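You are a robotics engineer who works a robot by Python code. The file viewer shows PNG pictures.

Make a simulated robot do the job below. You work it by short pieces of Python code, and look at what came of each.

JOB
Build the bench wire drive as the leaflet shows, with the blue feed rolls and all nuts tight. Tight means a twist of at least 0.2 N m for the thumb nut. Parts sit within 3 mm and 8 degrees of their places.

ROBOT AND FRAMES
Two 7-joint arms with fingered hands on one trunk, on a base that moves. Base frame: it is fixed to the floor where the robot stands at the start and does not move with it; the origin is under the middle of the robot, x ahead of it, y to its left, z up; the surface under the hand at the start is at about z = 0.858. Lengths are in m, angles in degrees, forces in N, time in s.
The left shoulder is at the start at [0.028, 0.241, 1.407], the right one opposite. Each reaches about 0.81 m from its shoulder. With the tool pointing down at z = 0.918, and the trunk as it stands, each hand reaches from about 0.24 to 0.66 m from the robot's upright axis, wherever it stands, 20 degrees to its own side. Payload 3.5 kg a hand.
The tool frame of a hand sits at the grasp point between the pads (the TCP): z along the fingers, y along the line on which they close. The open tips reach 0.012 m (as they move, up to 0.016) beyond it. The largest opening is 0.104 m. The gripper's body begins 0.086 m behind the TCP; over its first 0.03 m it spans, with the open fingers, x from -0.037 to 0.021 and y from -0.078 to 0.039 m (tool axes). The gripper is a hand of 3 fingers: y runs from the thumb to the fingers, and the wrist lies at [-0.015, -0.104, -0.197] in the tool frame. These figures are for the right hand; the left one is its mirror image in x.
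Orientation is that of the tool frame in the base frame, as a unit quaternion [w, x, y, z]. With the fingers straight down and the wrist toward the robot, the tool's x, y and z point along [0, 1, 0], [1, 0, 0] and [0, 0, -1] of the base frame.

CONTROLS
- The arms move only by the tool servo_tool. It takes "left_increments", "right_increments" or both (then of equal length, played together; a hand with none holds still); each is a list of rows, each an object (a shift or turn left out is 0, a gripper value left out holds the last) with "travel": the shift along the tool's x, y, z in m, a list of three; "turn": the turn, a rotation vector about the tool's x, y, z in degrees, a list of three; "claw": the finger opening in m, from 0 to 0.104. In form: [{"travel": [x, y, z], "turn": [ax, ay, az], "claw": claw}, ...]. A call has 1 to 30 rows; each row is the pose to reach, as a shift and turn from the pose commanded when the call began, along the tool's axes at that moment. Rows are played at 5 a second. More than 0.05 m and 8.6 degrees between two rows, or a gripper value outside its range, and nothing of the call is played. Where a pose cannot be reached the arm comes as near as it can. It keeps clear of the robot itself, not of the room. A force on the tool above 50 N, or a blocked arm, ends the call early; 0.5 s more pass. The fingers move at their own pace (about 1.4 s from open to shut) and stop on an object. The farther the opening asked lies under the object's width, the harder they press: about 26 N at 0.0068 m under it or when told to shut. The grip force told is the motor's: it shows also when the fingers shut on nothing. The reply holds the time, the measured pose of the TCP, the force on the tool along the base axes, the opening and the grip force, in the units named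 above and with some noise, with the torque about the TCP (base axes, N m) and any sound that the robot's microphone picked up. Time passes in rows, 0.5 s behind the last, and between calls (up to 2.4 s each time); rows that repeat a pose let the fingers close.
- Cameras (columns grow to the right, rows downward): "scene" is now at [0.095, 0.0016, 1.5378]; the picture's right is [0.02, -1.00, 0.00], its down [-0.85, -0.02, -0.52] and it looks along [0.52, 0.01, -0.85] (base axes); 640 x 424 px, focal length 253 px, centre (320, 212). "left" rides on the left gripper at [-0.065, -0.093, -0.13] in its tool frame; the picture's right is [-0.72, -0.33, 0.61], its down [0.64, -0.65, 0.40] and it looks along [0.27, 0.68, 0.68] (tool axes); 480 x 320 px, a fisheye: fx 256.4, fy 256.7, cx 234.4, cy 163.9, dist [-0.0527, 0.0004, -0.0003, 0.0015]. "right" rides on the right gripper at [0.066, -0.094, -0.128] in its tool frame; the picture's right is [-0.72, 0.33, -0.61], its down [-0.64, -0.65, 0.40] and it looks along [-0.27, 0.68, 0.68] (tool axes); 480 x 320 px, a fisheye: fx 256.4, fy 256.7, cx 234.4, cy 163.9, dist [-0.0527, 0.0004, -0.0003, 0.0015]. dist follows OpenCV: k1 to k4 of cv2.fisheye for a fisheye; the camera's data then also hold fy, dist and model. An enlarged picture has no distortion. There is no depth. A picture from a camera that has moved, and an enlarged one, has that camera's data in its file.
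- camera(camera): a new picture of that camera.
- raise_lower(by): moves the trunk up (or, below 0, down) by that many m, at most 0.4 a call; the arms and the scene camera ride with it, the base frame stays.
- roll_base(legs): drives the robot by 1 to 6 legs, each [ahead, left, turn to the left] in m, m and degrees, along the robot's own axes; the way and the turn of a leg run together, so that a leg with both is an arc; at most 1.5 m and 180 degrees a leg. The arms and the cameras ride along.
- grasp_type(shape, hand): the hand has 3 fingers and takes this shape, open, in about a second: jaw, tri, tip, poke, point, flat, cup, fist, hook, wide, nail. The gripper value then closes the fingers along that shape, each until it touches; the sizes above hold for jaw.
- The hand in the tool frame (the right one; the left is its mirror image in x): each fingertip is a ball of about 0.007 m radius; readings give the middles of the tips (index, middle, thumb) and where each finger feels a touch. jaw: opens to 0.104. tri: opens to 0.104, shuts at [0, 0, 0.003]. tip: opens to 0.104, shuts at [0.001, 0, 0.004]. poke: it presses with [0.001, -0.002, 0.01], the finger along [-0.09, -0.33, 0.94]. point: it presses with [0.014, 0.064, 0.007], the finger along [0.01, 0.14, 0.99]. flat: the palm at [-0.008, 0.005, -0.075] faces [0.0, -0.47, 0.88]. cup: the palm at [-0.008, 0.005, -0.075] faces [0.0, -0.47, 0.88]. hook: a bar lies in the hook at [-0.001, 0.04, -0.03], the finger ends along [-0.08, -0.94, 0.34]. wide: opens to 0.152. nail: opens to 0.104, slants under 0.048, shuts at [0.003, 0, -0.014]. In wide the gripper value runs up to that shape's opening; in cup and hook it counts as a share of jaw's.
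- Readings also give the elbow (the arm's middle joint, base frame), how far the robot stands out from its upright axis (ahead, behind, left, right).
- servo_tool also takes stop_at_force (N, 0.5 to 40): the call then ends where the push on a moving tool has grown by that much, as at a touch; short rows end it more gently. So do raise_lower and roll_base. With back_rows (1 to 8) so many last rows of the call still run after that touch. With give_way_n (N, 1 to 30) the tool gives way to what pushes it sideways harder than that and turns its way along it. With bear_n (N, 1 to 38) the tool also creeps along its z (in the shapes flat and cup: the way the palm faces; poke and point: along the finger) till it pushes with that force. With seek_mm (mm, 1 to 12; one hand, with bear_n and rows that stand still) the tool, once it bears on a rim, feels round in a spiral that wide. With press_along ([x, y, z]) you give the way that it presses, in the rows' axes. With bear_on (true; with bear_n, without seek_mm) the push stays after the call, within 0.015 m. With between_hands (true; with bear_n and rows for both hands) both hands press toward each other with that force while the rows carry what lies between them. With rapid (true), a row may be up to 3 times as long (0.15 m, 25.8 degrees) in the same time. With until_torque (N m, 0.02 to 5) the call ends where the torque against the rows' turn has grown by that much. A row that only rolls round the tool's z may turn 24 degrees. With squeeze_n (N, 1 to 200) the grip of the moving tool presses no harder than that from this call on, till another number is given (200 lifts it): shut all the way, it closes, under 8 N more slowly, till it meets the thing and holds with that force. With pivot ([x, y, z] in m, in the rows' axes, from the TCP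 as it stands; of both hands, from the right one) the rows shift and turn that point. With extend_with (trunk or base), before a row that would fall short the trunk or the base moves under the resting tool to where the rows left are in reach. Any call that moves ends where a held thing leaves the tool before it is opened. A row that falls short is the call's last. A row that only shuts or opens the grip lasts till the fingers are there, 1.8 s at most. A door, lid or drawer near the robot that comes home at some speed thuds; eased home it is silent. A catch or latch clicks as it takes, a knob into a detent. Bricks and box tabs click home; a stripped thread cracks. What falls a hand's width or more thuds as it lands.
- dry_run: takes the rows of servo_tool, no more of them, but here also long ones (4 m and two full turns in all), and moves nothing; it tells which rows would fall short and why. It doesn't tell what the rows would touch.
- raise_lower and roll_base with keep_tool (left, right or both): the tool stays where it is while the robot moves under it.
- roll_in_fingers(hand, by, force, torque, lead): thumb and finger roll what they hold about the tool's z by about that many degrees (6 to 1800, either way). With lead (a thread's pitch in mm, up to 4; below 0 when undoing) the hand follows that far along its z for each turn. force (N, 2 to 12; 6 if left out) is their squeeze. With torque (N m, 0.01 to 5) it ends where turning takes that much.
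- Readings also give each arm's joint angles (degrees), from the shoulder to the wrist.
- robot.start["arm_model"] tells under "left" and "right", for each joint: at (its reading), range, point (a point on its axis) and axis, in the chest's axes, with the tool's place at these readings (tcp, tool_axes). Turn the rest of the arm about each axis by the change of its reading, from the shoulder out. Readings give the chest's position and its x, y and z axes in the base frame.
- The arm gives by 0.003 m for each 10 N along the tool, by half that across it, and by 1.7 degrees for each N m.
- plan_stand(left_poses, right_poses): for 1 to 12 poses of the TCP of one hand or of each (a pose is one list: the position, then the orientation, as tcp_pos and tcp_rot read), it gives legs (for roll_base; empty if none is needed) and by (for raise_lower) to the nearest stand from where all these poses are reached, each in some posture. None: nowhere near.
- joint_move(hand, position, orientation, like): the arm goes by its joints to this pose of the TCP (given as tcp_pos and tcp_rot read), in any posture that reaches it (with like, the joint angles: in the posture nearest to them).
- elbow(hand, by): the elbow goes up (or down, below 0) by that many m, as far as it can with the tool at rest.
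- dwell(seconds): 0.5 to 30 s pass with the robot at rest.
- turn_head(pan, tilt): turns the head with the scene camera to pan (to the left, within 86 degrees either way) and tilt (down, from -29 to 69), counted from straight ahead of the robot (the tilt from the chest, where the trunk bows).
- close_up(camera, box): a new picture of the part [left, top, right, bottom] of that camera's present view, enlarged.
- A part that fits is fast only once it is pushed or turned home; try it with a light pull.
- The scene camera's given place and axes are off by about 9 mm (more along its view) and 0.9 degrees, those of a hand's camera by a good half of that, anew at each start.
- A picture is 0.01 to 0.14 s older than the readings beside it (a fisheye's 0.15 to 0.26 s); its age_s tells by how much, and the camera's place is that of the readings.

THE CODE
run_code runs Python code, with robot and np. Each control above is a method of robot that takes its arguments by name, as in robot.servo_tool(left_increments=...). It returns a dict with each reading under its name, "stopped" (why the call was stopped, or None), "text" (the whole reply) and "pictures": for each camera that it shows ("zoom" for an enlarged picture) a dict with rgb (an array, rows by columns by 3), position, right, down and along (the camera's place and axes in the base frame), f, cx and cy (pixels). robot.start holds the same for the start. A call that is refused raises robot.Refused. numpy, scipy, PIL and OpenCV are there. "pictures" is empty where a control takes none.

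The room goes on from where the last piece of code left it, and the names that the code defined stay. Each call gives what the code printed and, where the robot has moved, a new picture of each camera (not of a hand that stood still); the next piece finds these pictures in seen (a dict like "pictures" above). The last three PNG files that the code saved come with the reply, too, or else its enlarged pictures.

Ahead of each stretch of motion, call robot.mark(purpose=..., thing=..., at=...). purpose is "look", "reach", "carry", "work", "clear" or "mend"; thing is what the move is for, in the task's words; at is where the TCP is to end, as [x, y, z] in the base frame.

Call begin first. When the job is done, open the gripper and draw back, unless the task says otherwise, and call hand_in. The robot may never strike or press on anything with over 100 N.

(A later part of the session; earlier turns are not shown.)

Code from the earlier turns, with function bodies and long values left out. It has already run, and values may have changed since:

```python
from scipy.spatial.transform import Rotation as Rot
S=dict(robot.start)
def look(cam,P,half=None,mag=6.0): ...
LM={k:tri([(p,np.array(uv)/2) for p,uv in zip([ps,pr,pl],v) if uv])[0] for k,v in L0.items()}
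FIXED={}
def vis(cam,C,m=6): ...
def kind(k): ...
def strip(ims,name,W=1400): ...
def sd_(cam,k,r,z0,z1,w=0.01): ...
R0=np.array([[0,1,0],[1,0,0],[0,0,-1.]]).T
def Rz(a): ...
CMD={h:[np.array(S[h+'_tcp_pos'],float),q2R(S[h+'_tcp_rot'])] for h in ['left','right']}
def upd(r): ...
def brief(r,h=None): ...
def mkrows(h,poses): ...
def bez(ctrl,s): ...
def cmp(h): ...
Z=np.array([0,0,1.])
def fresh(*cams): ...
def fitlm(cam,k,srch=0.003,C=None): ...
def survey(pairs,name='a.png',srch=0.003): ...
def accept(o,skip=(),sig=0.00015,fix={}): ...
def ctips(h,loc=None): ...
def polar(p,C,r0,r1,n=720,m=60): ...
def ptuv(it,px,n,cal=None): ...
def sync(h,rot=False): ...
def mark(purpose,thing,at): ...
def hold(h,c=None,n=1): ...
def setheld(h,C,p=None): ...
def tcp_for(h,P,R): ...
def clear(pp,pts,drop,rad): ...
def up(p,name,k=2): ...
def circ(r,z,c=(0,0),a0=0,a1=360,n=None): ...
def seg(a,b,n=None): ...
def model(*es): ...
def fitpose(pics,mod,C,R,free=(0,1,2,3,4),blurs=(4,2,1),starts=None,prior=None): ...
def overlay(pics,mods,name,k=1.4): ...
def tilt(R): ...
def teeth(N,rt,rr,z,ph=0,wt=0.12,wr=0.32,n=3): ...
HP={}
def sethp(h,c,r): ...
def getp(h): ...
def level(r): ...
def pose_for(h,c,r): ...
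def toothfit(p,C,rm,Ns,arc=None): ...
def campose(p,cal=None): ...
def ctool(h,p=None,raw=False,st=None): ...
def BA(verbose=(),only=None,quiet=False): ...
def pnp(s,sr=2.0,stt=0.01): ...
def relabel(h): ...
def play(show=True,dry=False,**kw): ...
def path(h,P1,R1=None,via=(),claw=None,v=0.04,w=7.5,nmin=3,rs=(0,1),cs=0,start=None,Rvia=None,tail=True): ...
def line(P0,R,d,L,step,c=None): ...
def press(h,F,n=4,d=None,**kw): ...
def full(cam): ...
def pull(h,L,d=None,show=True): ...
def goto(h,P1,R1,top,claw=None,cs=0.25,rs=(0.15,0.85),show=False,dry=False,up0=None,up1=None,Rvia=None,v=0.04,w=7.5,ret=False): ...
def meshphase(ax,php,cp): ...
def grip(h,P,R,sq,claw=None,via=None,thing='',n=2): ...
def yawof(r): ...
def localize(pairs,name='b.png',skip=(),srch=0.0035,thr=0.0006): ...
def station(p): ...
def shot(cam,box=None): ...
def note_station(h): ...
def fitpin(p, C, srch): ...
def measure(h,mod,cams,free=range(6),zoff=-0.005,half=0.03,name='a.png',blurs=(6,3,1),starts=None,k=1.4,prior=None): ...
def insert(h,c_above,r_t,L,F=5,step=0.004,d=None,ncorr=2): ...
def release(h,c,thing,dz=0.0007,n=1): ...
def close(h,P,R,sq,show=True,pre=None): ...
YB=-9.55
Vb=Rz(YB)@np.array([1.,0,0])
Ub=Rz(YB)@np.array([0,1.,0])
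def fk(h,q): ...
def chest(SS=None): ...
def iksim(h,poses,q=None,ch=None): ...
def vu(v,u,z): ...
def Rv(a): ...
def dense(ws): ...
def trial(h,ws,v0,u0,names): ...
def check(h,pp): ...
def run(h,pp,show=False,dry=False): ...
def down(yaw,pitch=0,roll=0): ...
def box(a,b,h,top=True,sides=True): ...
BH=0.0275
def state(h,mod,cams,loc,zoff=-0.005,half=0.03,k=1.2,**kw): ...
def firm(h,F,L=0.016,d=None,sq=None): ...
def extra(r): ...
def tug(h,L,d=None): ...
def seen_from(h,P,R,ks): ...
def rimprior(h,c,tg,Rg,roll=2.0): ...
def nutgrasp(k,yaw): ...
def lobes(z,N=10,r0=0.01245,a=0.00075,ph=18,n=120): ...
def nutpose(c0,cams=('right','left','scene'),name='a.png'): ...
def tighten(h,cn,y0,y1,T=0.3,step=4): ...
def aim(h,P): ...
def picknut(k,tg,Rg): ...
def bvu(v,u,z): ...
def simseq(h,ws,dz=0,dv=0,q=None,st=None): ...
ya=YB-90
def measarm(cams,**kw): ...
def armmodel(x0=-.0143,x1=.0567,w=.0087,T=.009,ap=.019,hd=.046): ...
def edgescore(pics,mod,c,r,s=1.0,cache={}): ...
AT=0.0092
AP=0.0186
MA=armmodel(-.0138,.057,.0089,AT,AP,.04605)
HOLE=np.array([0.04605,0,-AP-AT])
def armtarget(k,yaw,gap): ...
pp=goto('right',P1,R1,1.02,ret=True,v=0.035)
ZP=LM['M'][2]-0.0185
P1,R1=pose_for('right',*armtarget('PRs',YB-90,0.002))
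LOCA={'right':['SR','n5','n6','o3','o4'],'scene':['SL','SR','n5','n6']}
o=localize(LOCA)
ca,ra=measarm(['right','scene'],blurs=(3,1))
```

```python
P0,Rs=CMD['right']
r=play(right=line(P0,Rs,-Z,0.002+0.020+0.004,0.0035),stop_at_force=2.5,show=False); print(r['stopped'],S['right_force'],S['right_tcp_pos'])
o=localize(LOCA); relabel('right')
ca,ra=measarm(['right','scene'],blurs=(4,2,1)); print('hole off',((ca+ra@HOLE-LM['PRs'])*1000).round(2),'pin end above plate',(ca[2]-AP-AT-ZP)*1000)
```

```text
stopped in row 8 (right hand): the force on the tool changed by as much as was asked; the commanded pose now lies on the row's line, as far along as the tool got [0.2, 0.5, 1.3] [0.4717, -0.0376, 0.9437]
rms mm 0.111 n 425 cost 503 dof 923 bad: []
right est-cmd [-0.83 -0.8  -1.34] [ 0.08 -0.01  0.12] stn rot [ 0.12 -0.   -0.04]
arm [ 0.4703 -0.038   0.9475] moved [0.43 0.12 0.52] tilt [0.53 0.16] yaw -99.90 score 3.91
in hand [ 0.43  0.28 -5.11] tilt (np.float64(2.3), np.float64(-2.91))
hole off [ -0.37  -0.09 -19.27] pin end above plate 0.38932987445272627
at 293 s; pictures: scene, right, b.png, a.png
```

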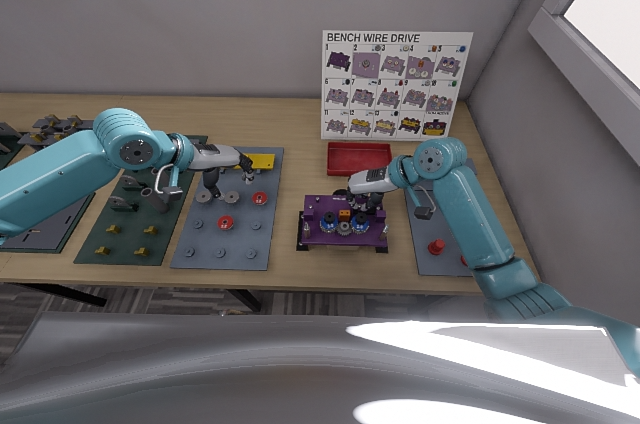

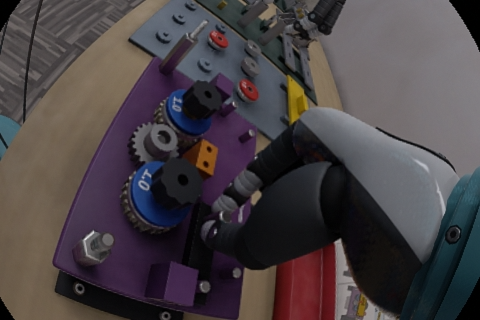

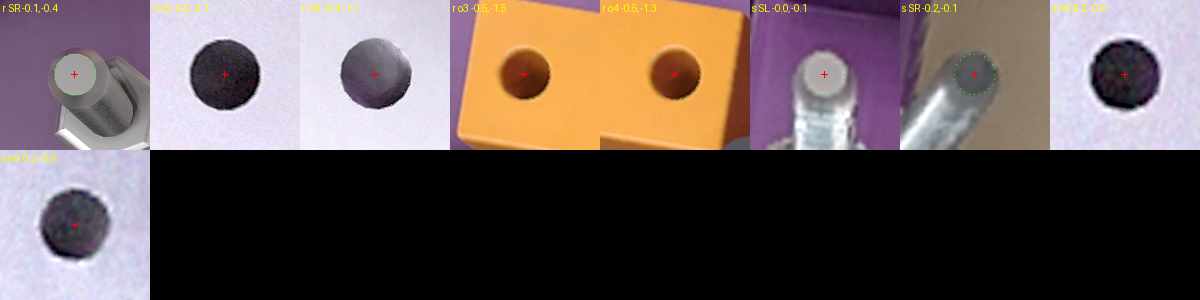

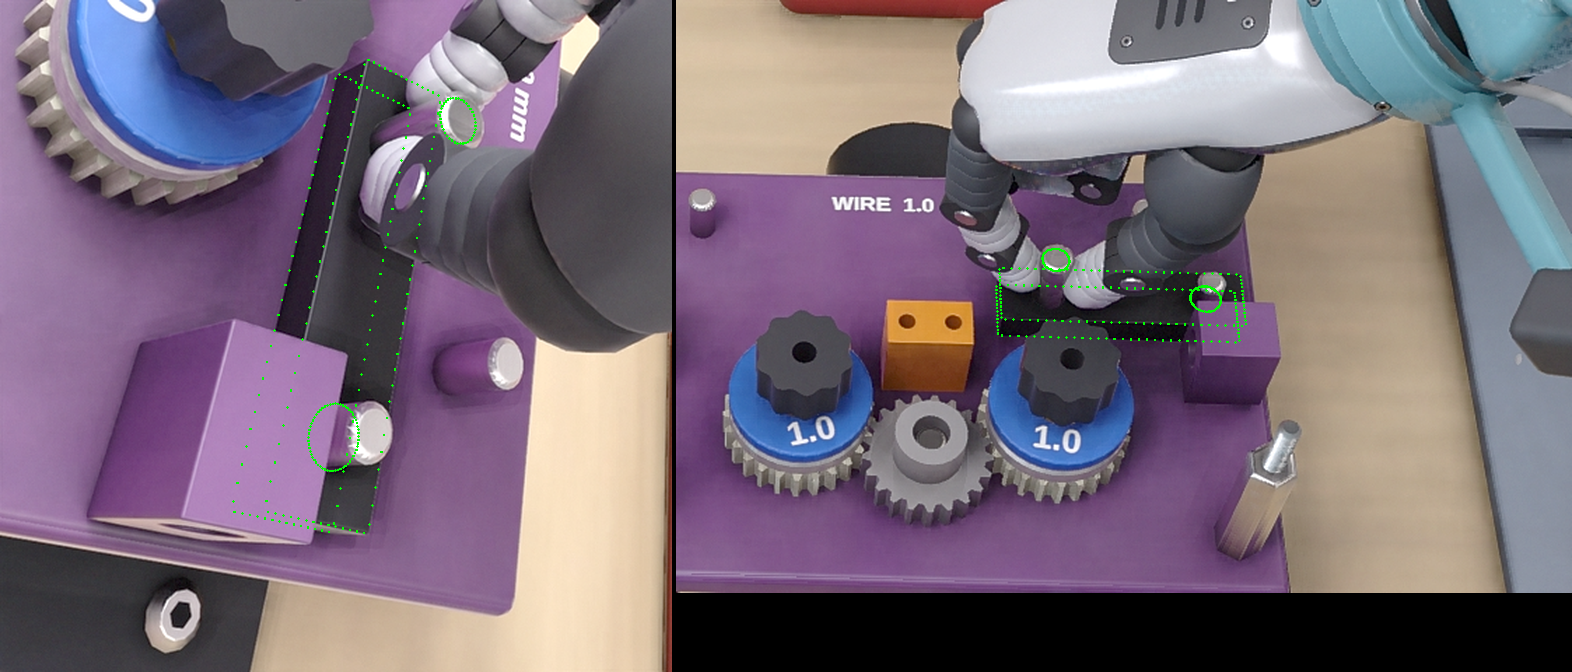

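```python
release('right',0.019,'black arm',dz=0.0005,n=1)
def run(h,pp,show=False,**kw):
    check(h,pp)
    for i in range(0,len(pp),30):
        r=play(**{h:pp[i:i+30]},show=show,**kw)
        if r['stopped']: print('STOPPED',r['stopped']); break
    print(h,len(pp),'rows t',S['clock'],S[h+'_tcp_pos'],'F',S[h+'_force'],'open',S[h+'_opening'],S[h+'_finger_force'],extra(r)); return r
YB2=-88; P=LM['ap2']+0.028*Z
pp=goto('right',P,down(YB2,2),1.03,claw=0.022,ret=True,up1=1.02,rs=(0.13,0.88),cs=0.3,Rvia=[down(-10,2)],w=10.5); print(len(pp))
o_=iksim('right',pp); print([int(x[0][0]) for x in o_])
rows=mkrows('right',pp); print(robot.dry_run(right_increments=rows)['text'])
```

```text
released [0.4717, -0.0376, 0.9435] [-0.7, -0.6, 0.0] 0.021 None
23
[22, 22, 24, 25, 25, 24, 22, 22, 21, 21, 22, 23, 25, 26, 28, 29, 32, 35, 37, 39, 39, 39, 39]
every row is in reach
right fingertips at the last pose, as now bent (base frame): [[0.549, -0.357, 0.919], [0.539, -0.334, 0.972], [0.548, -0.322, 0.92]]
at 295 s; pictures: scene, right
```

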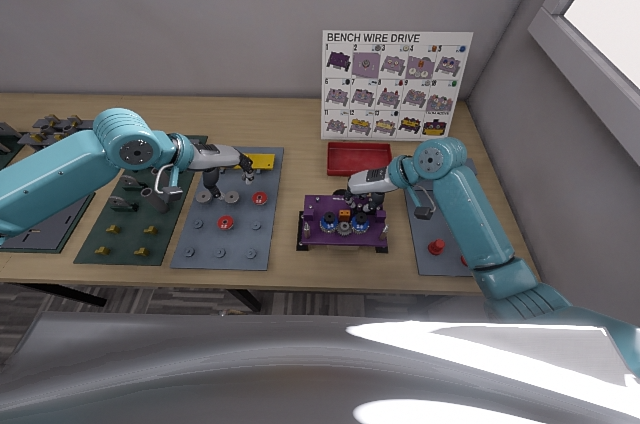

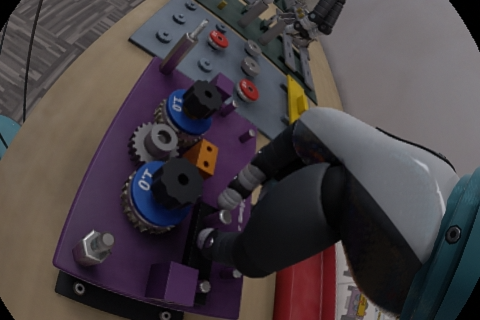

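```python
def mkrows(h,poses):
    t0,Rc=CMD[h]; rows=[]; prev=np.zeros(3)
    for P,R,c in poses:
        v=Rot.from_matrix(Rc.T@R).as_rotvec(); n=np.linalg.norm(v)
        if n>1e-6:
            v2=v*(n-2*np.pi)/n
            if np.linalg.norm(v2-prev)<np.linalg.norm(v-prev): v=v2
        prev=v; row=dict(travel=[float(x) for x in Rc.T@(np.asarray(P)-t0)],turn=[float(x) for x in np.degrees(v)])
        if c is not None: row['claw']=float(c)
        rows.append(row)
    return rows
pp=goto('right',P,down(YB2,2),1.03,claw=0.022,ret=True,up1=1.02,rs=(0.13,0.88),cs=0.3,Rvia=[down(-10,2)],w=8.3)
mark('reach','black arm',LM['ap2']); run('right',pp)
o=localize({'right':['z2','z1','n4','n2','c1','ah2'],'scene':['SL','SR','n5','n6','k1']}); relabel('right')
pR=look('right',LM['ah2']+0.025*Ub,0.045); pS=look('scene',LM['ah2']+0.02*Ub)
ca,ra,s=fitpose([pR,pS],MA,LM['ap2'],Rz(ya),free=[0,1,2,5],blurs=(4,2,1)); print((ca-LM['ap2'])*1000,yawof(ra),s)
overlay([pR,pS],[(MA,ca,ra)],'a.png',1.4)
```

```text
check right: elbow u -0.203 z 1.060 ik err 0.1 end q [ 39.   1.   3.  62. -39. -87.  73.] margin [ 88.  24. 124.  32. 114.  25.  99.]
right 30 rows t 300.9 [0.5488, -0.3386, 0.9218] F [0.2, -1.0, -0.6] open 0.0238 0.1 []
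rms mm 0.111 n 435 cost 514 dof 946 bad: []
right est-cmd [-1.3  -1.32  1.79] [-0.24  0.27 -0.13] stn rot [-0.02  0.13 -0.06]
[ 0.1334  0.1859 -0.527 ] -99.61450655991864 4.251658127948263
at 301 s; pictures: scene, right, b.png, a.png
```

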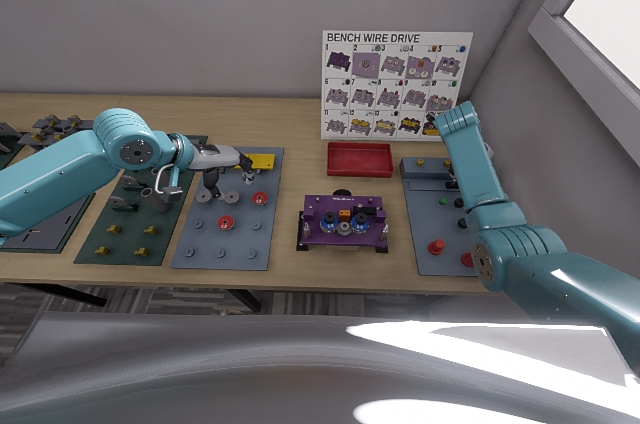

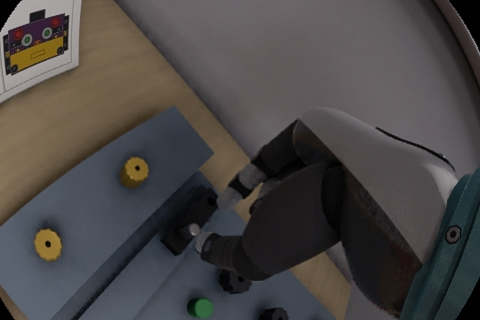

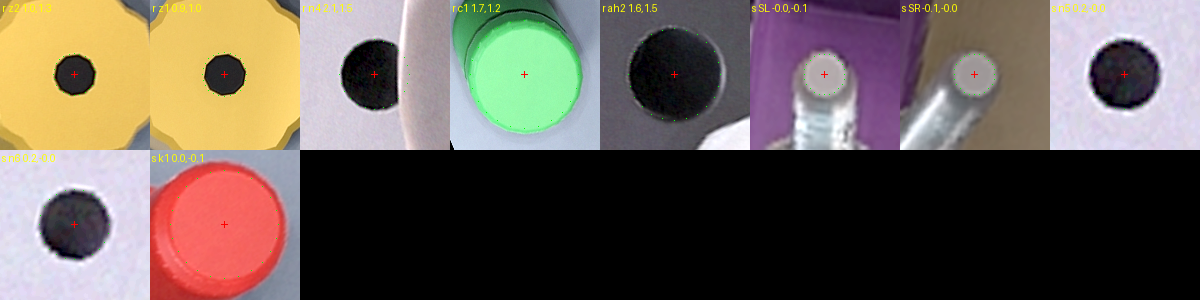

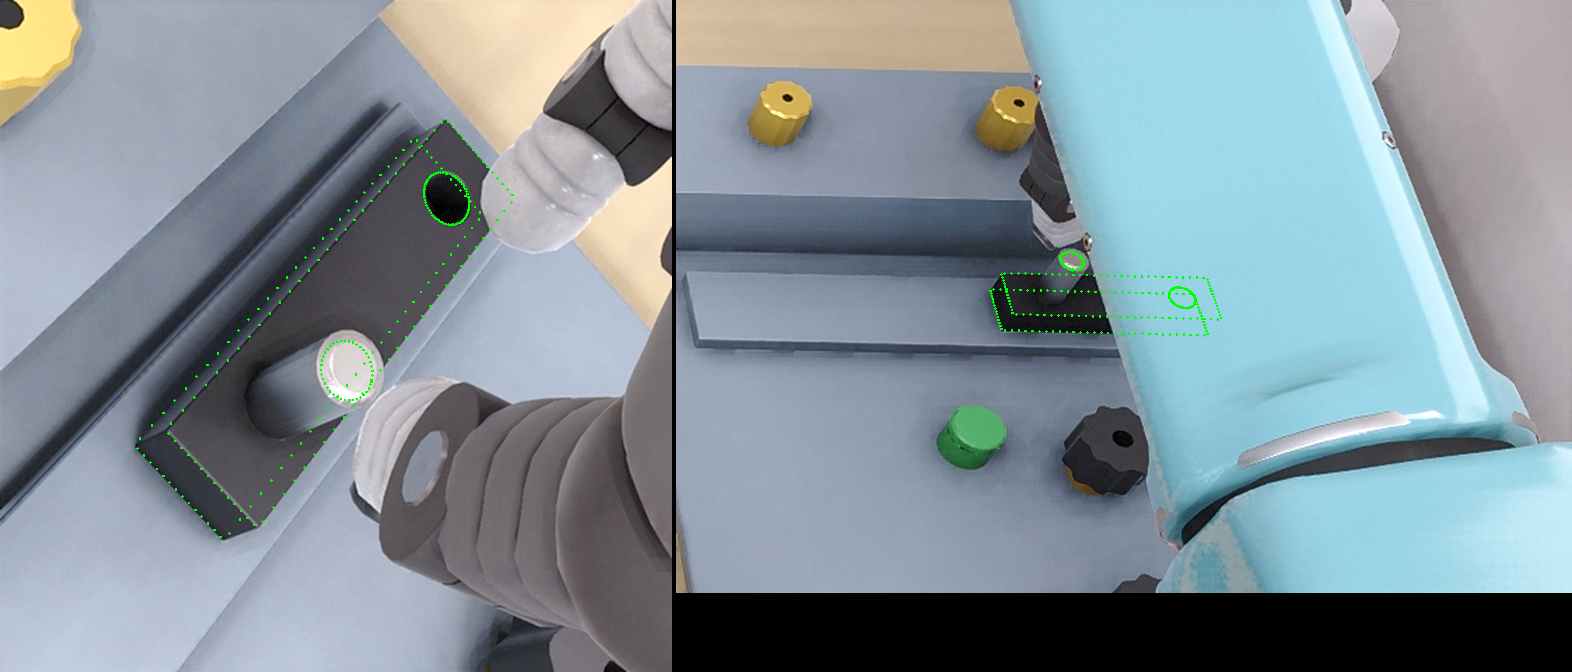

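```python
BA(quiet=True); relabel('right')
ca,ra,s=fitpose([pR,pS],MA,LM['ap2'],Rz(ya),free=[0,1,2,5],blurs=(3,1))
Rg=down(YB2,2); tg=ca-0.0075*Z-Rg@np.array([0.0007,-0.0003,0.0035])
run('right',path('right',tg,Rg,via=[tg+0.018*Z],v=0.02,nmin=5,rs=(0,0.5)))
o=localize({'right':['z2','z1','n2','c1','ah2']}); relabel('right'); print((tg-CMD['right'][0])*1000)
close('right',tg,Rg,10)
o=localize({'right':['z2','z1','n2','c1']}); relabel('right'); sethp('right',ca,ra)
ca,ra=measarm(['right'],blurs=(3,1),prior=[1,1,0.3,2,2,3])
```

```text
rms mm 0.109 n 435 cost 509 dof 946 bad: []
  check right: elbow u -0.154 z 1.106 ik err 0.1 end q [ 40.   8. -11.  55. -26. -86.  84.] margin [106.  31. 136.  53. 138.  24.  88.]
right 5 rows t 302.1 [0.5484, -0.3389, 0.8888] F [0.0, 0.1, -0.6] open 0.0238 0.0 []
rms mm 0.120 n 439 cost 551 dof 957 bad: [('right', 825, 'ah2', np.float64(0.99))]
drop right ah2 0.99
rms mm 0.109 n 438 cost 528 dof 955 bad: []
right est-cmd [-1.55 -0.63  0.69] [-0.4   0.24 -0.03] stn rot [-0.04  0.14 -0.03]
[ 1.5513  0.6333 -0.6865]
grip 0.0064 10.0 F [0.5, -0.7, -0.1] tips [[0.0005, 0.0084, 0.0035], [-0.0087, -0.0034, -0.0544], [0.0005, -0.0119, 0.0015]] touch [[0.0003, 0.0032, 0.004], None, [-0.0004, -0.0063, 0.003]] None
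rms mm 0.109 n 441 cost 555 dof 964 bad: []
right est-cmd [ 0.29  0.35 -1.48] [ 0.14 -0.35  0.  ] stn rot [-0.1   0.15 -0.  ]
in hand [ 0.43  0.34 -5.46] tilt (np.float64(1.87), np.float64(0.36))
arm [ 0.5508 -0.338   0.8914] moved [0.22 0.14 0.18] tilt [ 0.18 -1.22] yaw -97.74 score 1.74
in hand [ 0.66  0.22 -5.64] tilt (np.float64(3.1), np.float64(0.5))
at 304 s; pictures: scene, right, b.png, a.png
```

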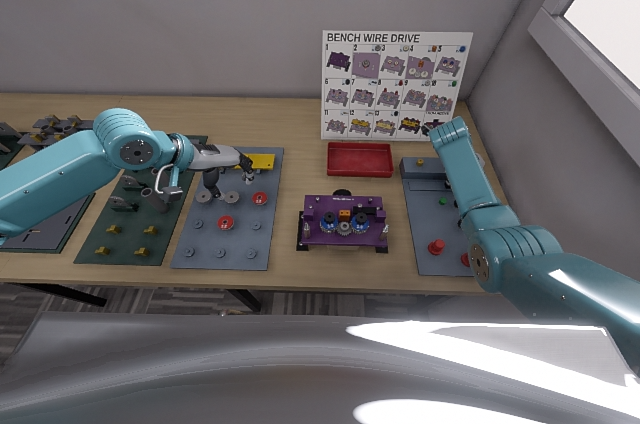

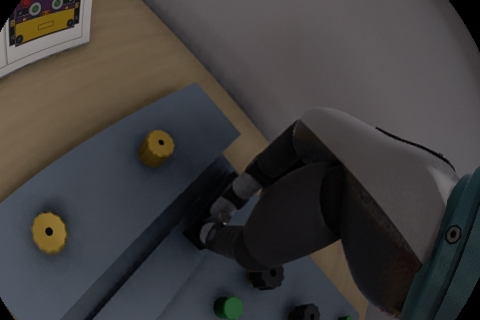

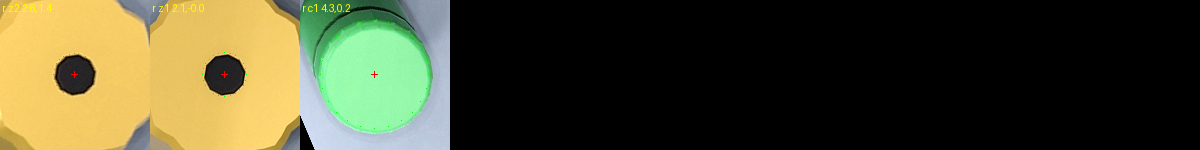

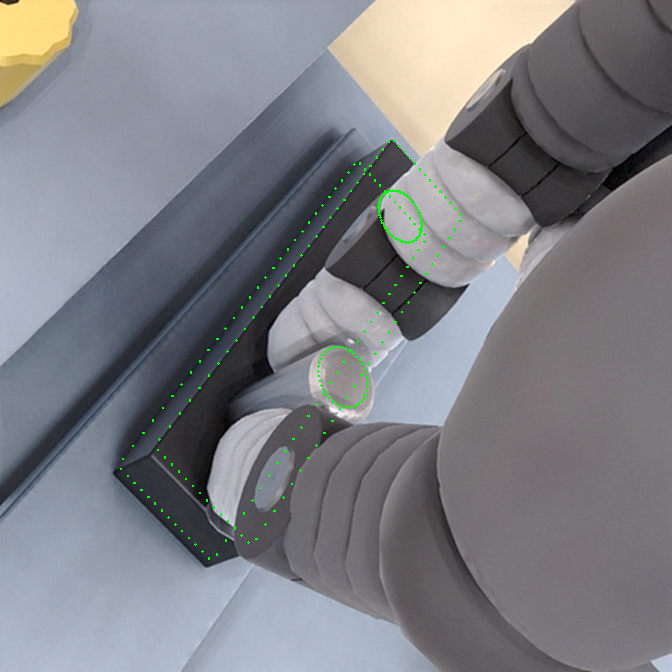

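```python
ZP=LM['M'][2]-0.0185; O=(LM['AL']+LM['AR'])/2; LM['PLs']=bvu(.04145,.0821,LM['PL'][2])
HP['right']=(np.array([0.0005,-0.001,-0.0054]),HP['right'][1])
P1,R1=pose_for('right',*armtarget('PLs',YB+90,0.012)); print(yawof(R1@R0.T))
pp=goto('right',P1,R1,1.04,ret=True,rs=(0.14,0.88),Rvia=[down(0,3)],w=10); print(len(pp)); clear(pp,['n6','n5'],0.025,0.05)
print(robot.dry_run(right_increments=mkrows('right',pp))['text'])
mark('carry','black arm',P1-0.032*Z); run('right',pp,rapid=True)
LOCA={'right':['SR','n5','n6','o3','o4'],'scene':['SL','SR','n5','n6'],'left':['SL','r1','r2','n5']}
o=localize(LOCA); relabel('right')
ca,ra=measarm(['right','scene','left'],blurs=(8,4,2,1)); print('hole off',((ca+ra@HOLE-LM['PLs'])*1000).round(2))
```

```text
90.16365918165313
29
clear n5 -14.5
every row is in reach
right fingertips at the last pose, as now bent (base frame): [[0.482, 0.043, 0.973], [0.493, 0.029, 1.03], [0.483, 0.023, 0.974]]
  check right: elbow u -0.193 z 1.070 ik err 0.2 end q [ 42.  13. -41.  84.  68. -85. -56.] margin [ 92.  31. 106.  26.  95.  14.  88.]
right 29 rows t 310.1 [0.4837, 0.0345, 0.977] F [-0.8, -0.4, -0.1] open 0.0064 9.6 []
rms mm 0.111 n 453 cost 569 dof 994 bad: []
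right est-cmd [ 1.42 -0.98  2.62] [ 0.23 -0.08 -0.15] stn rot [-0.    0.03  0.01]
left est-cmd [ 0.2   0.29 -0.34] [-0.    0.02 -0.06] stn rot [0.03 0.1  0.05]
arm [0.483  0.0335 0.9808] moved [-0.54  1.32 -0.8 ] tilt [-0.66  1.64] yaw 81.76 score 6.72
in hand [ 1.04  0.28 -4.52] tilt (np.float64(4.97), np.float64(1.07))
hole off [ 0.14 -0.32 12.6 ]
at 310 s; pictures: scene, right, b.png, a.png
```

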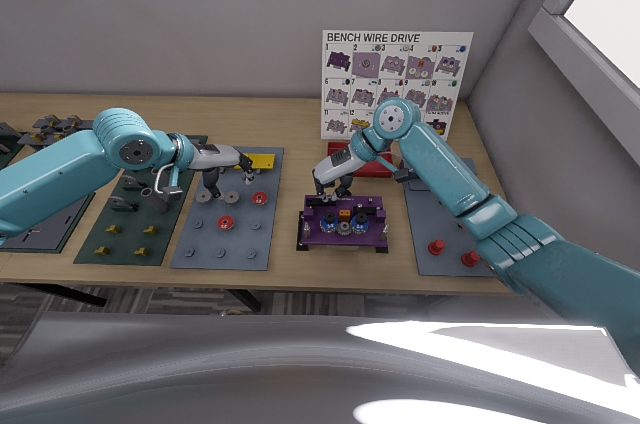

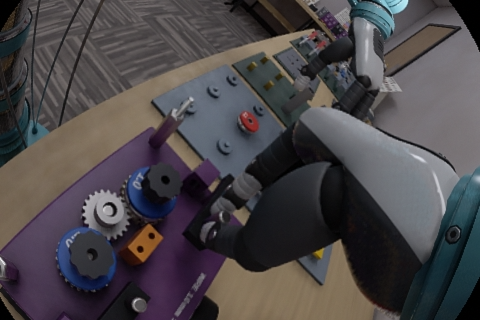

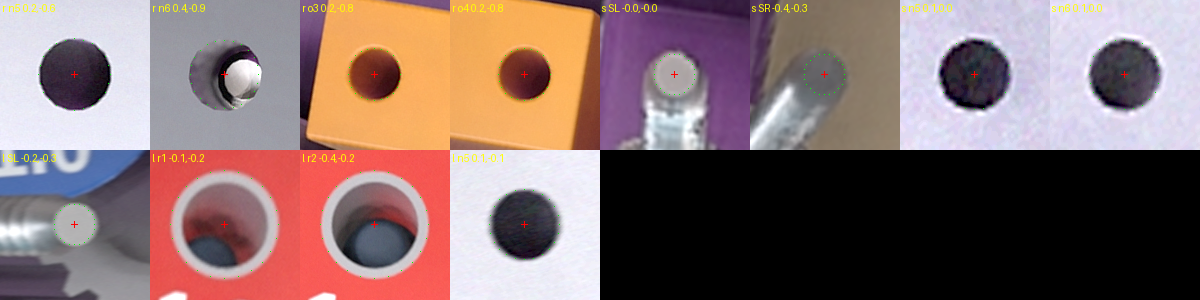

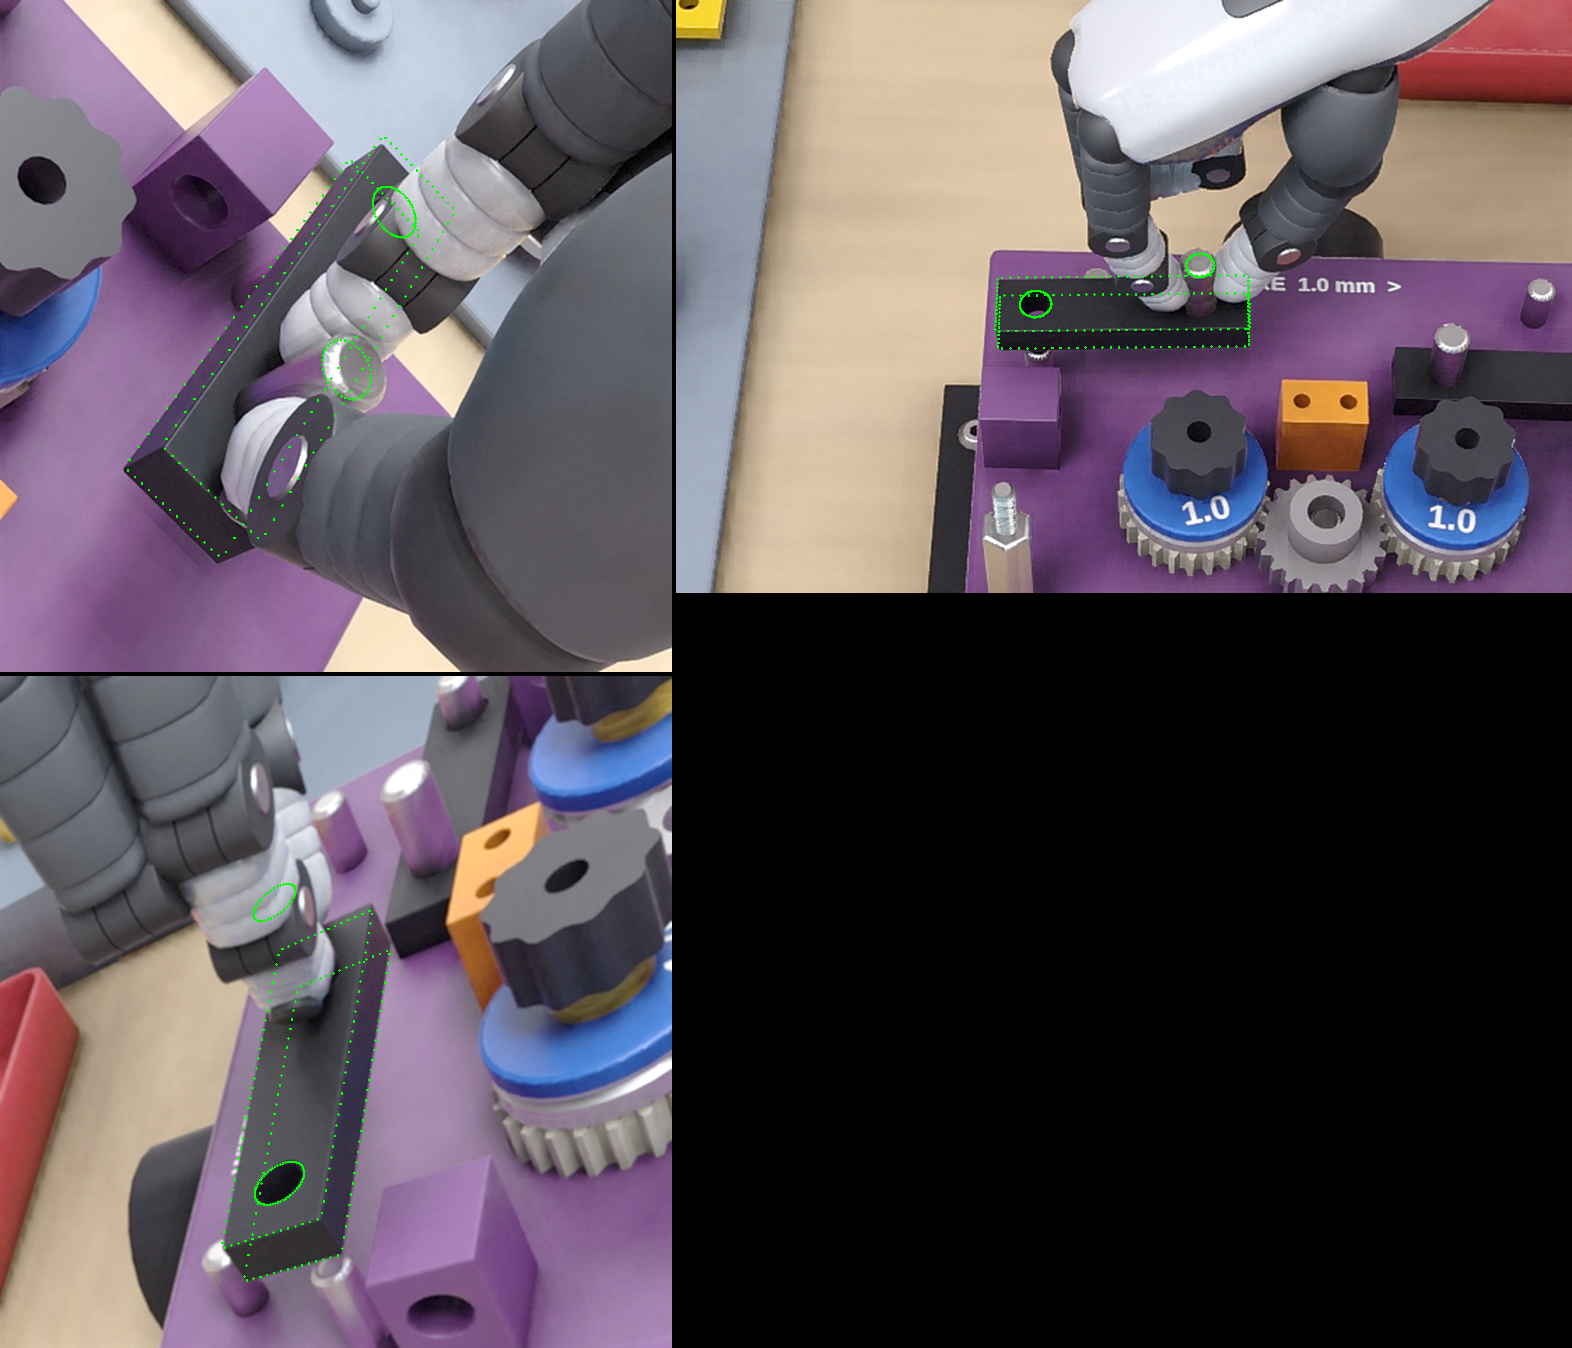

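```python
import inspect
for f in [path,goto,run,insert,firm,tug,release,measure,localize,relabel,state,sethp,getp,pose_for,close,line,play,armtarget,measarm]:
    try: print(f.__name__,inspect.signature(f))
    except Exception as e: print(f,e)
P1,R1=pose_for('right',*armtarget('PLs',YB+90,0.002))
print(P1,CMD['right'][0],LOCA)
mark('carry','black arm',P1)
run('right',path('right',P1,R1,v=0.006,w=2,nmin=5))
localize(LOCA); relabel('right')
ca,ra=measarm(['right','scene','left'],blurs=(3,1))
print((ca+ra@HOLE-LM['PLs'])*1000)
```

```text
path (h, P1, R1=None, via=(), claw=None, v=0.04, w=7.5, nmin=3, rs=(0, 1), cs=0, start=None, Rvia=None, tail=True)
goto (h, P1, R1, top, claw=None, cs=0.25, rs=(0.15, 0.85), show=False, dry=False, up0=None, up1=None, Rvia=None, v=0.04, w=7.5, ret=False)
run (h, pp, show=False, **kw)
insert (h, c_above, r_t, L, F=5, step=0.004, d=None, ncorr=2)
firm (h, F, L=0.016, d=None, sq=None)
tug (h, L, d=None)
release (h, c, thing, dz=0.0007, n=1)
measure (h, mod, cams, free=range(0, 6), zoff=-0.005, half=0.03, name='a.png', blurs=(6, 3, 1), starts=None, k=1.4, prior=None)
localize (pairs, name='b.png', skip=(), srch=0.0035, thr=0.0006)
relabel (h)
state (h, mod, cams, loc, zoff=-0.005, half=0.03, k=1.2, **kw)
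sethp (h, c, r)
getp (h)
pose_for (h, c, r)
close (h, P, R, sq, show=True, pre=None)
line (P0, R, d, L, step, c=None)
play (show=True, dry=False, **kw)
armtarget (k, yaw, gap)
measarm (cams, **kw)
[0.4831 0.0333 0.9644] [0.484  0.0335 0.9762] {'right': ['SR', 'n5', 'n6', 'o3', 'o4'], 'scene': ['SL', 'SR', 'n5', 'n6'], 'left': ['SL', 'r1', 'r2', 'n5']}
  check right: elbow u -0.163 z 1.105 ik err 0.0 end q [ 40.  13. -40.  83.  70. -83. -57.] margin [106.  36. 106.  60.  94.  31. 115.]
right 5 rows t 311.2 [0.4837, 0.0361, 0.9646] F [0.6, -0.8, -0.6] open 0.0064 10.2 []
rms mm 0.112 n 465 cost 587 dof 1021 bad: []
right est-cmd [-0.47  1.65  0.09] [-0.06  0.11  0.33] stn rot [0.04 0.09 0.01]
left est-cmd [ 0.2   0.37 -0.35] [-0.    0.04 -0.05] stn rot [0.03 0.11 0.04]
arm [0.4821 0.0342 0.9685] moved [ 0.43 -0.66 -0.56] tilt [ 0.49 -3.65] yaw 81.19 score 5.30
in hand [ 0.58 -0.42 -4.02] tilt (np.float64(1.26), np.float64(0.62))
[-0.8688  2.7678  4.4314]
at 311 s; pictures: scene, right, b.png, a.png
```

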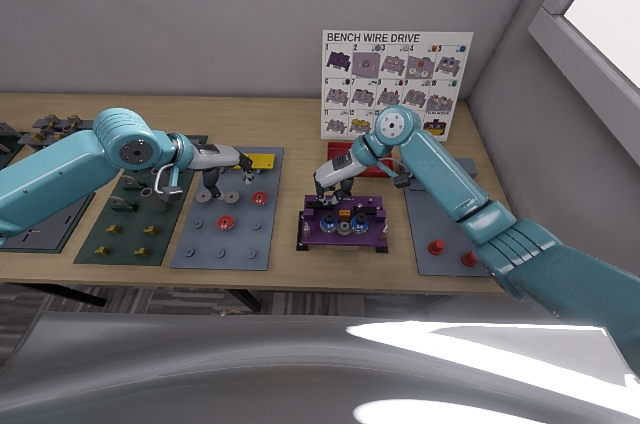

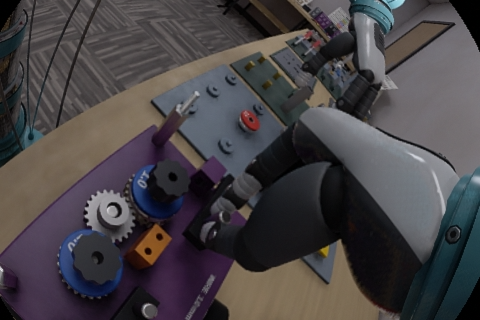

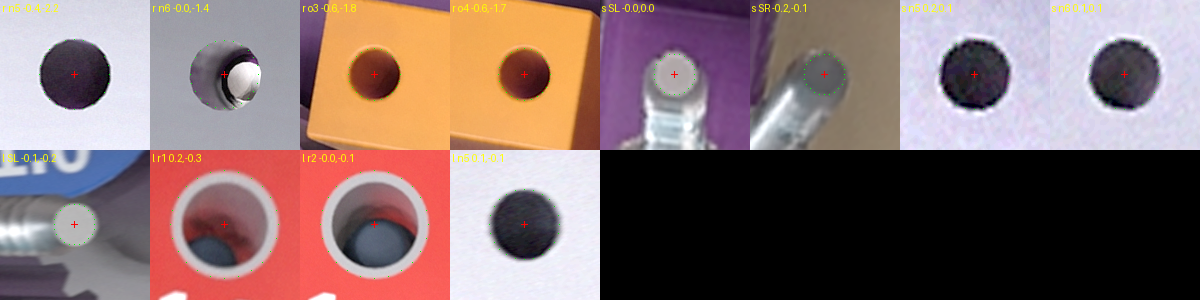

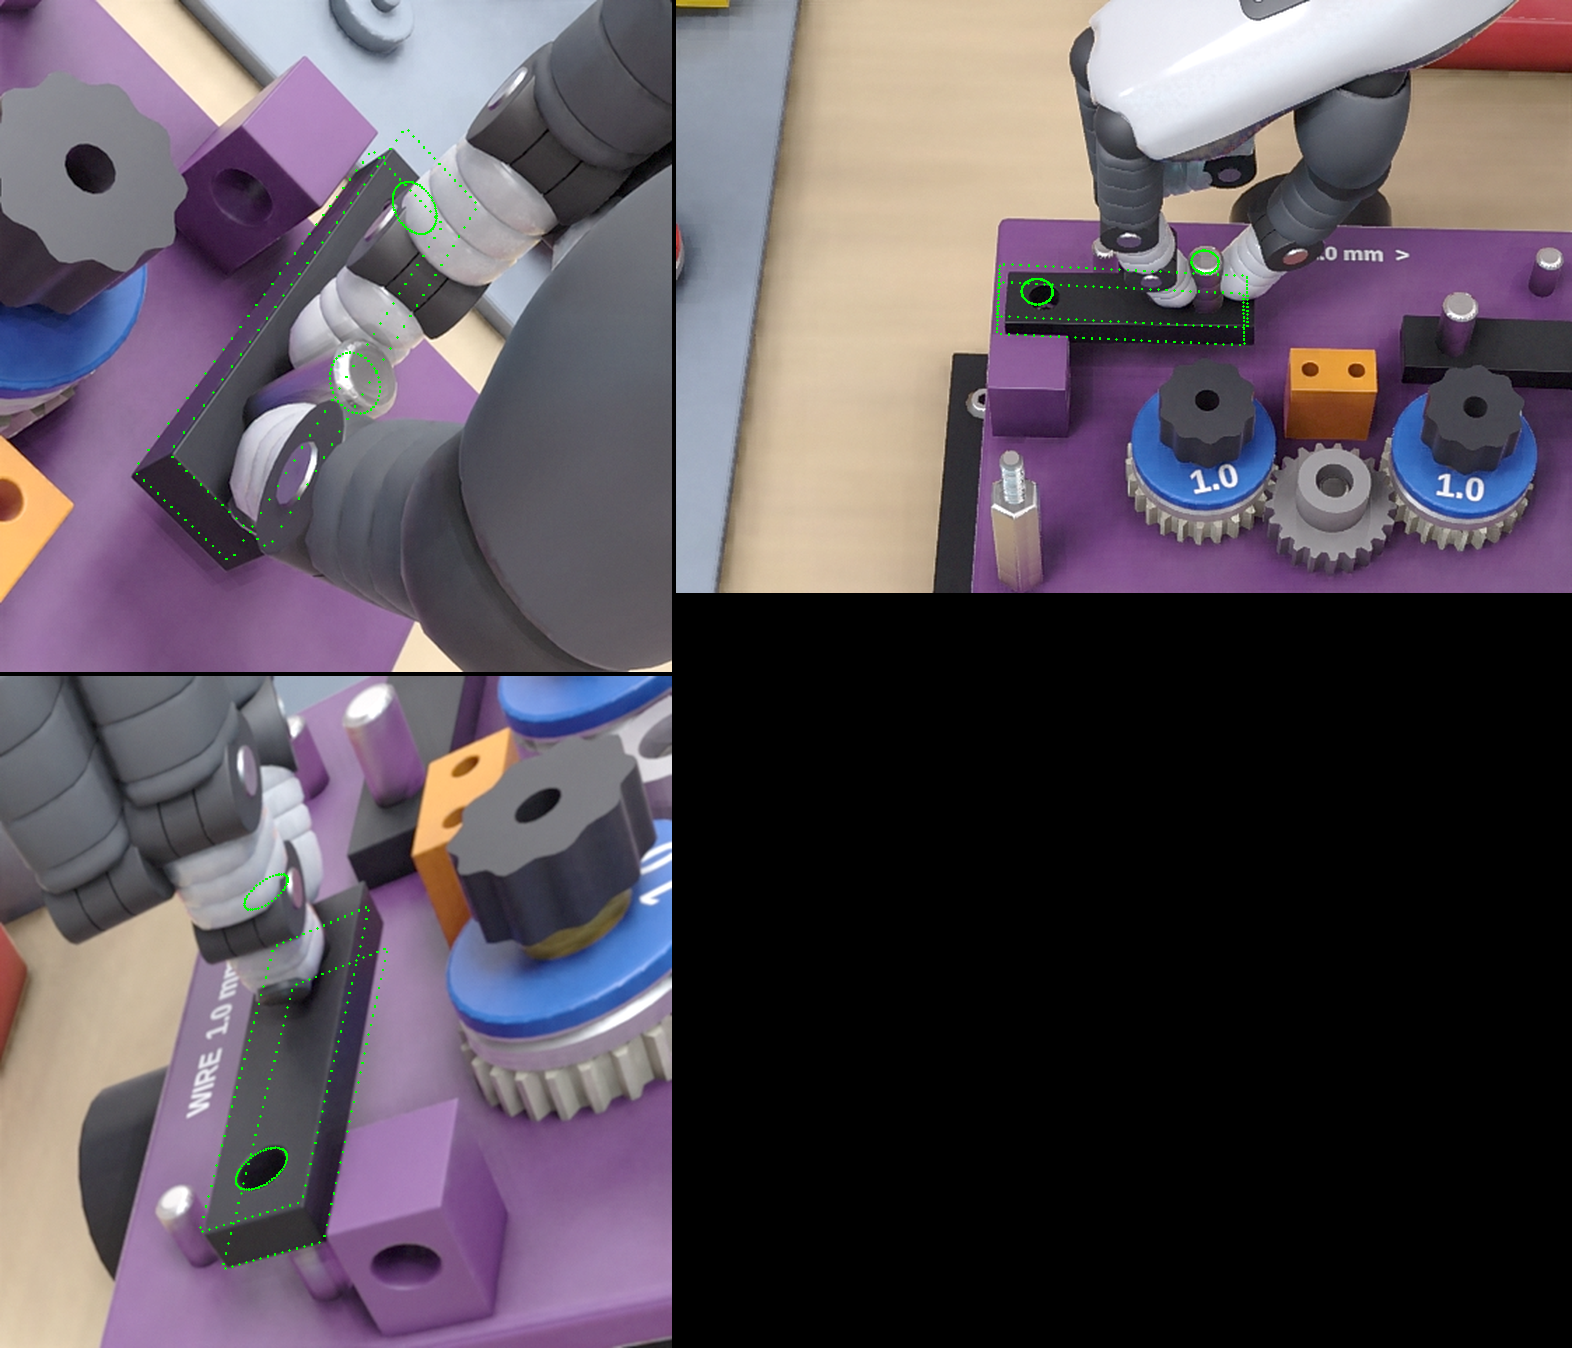

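```python
c_,r_=getp('right')
ps=[look(cm,c_+r_@np.array([0.02,0,-0.02]),0.04) for cm in ['right','scene','left']]
res=[]
for ty in (-2,0,2,4):
  for dz in (-0.001,0.001):
    r0=Rv(ty*Vb)@Rz(81.5-yawof(r_))@level(r_) if False else None
    break
  break
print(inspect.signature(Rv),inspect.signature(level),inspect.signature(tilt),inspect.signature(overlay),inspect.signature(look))
print(r_, tilt(r_), yawof(r_))
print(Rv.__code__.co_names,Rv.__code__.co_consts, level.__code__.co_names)
```

```text
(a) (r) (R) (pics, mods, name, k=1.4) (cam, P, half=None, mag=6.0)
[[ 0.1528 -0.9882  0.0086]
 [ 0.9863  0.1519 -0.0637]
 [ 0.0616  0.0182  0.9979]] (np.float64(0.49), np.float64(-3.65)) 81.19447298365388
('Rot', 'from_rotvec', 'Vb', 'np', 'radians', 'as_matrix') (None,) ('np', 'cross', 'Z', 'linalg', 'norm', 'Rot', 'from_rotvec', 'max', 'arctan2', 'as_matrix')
at 311 s; pictures: 1030_zoom.png, 1031_zoom.png, 1032_zoom.png
```

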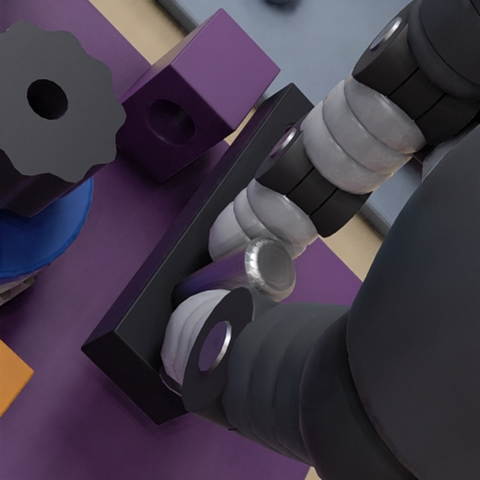

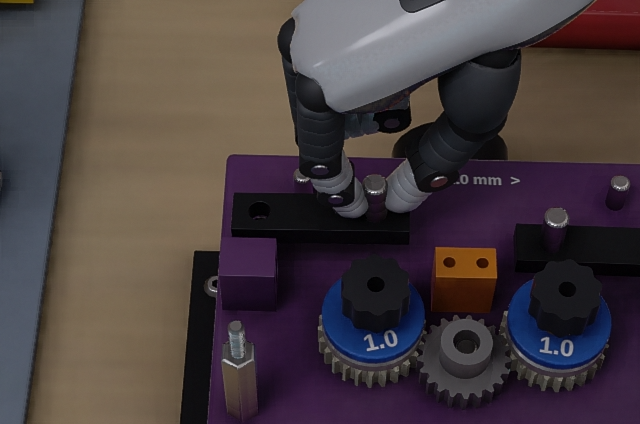

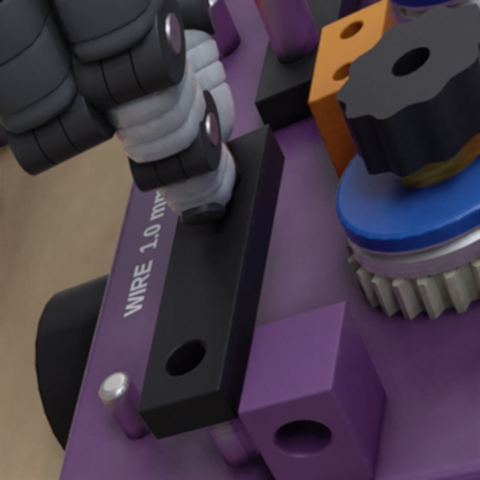

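```python
from scipy.spatial.transform import Rotation as Rot
res=[]
for ty in (-2,0,2):
  for dz in (-0.002,0,0.002):
    for dy in (-0.001,0.001):
      r0=Rot.from_rotvec(np.radians(ty)*Vb).as_matrix()@Rz(81.0)
      c0=c_+np.array([0,dy,dz])
      c2,r2,s=fitpose(ps,MA,c0,r0,free=range(6),blurs=(3,1))
      res.append((s,c2,r2))
res.sort(key=lambda x:-x[0])
for s,c2,r2 in res[:6]: print(round(s,2),c2,tilt(r2),round(yawof(r2),2),np.round((c2+r2@HOLE-LM['PLs'])*1000,2))
s,ca,ra=res[0]
overlay(ps,[(MA,ca,ra)],'a.png')
```

```text
5.99 [0.4818 0.0338 0.9707] (np.float64(0.7), np.float64(1.83)) 79.9 [-0.19 -0.43  2.25]
5.99 [0.4818 0.0338 0.9707] (np.float64(0.74), np.float64(1.82)) 79.9 [-0.2  -0.42  2.26]
5.99 [0.4819 0.0338 0.9707] (np.float64(0.75), np.float64(1.84)) 79.94 [-0.22 -0.43  2.26]
5.74 [0.4809 0.0339 0.9706] (np.float64(-0.43), np.float64(1.87)) 79.19 [-0.02 -0.4   2.3 ]
5.74 [0.4809 0.0339 0.9706] (np.float64(-0.45), np.float64(1.87)) 79.19 [-0.02 -0.4   2.3 ]
5.66 [0.4825 0.0338 0.9708] (np.float64(3.19), np.float64(1.32)) 79.83 [-0.7  -0.2   2.45]
at 311 s; pictures: a.png
```

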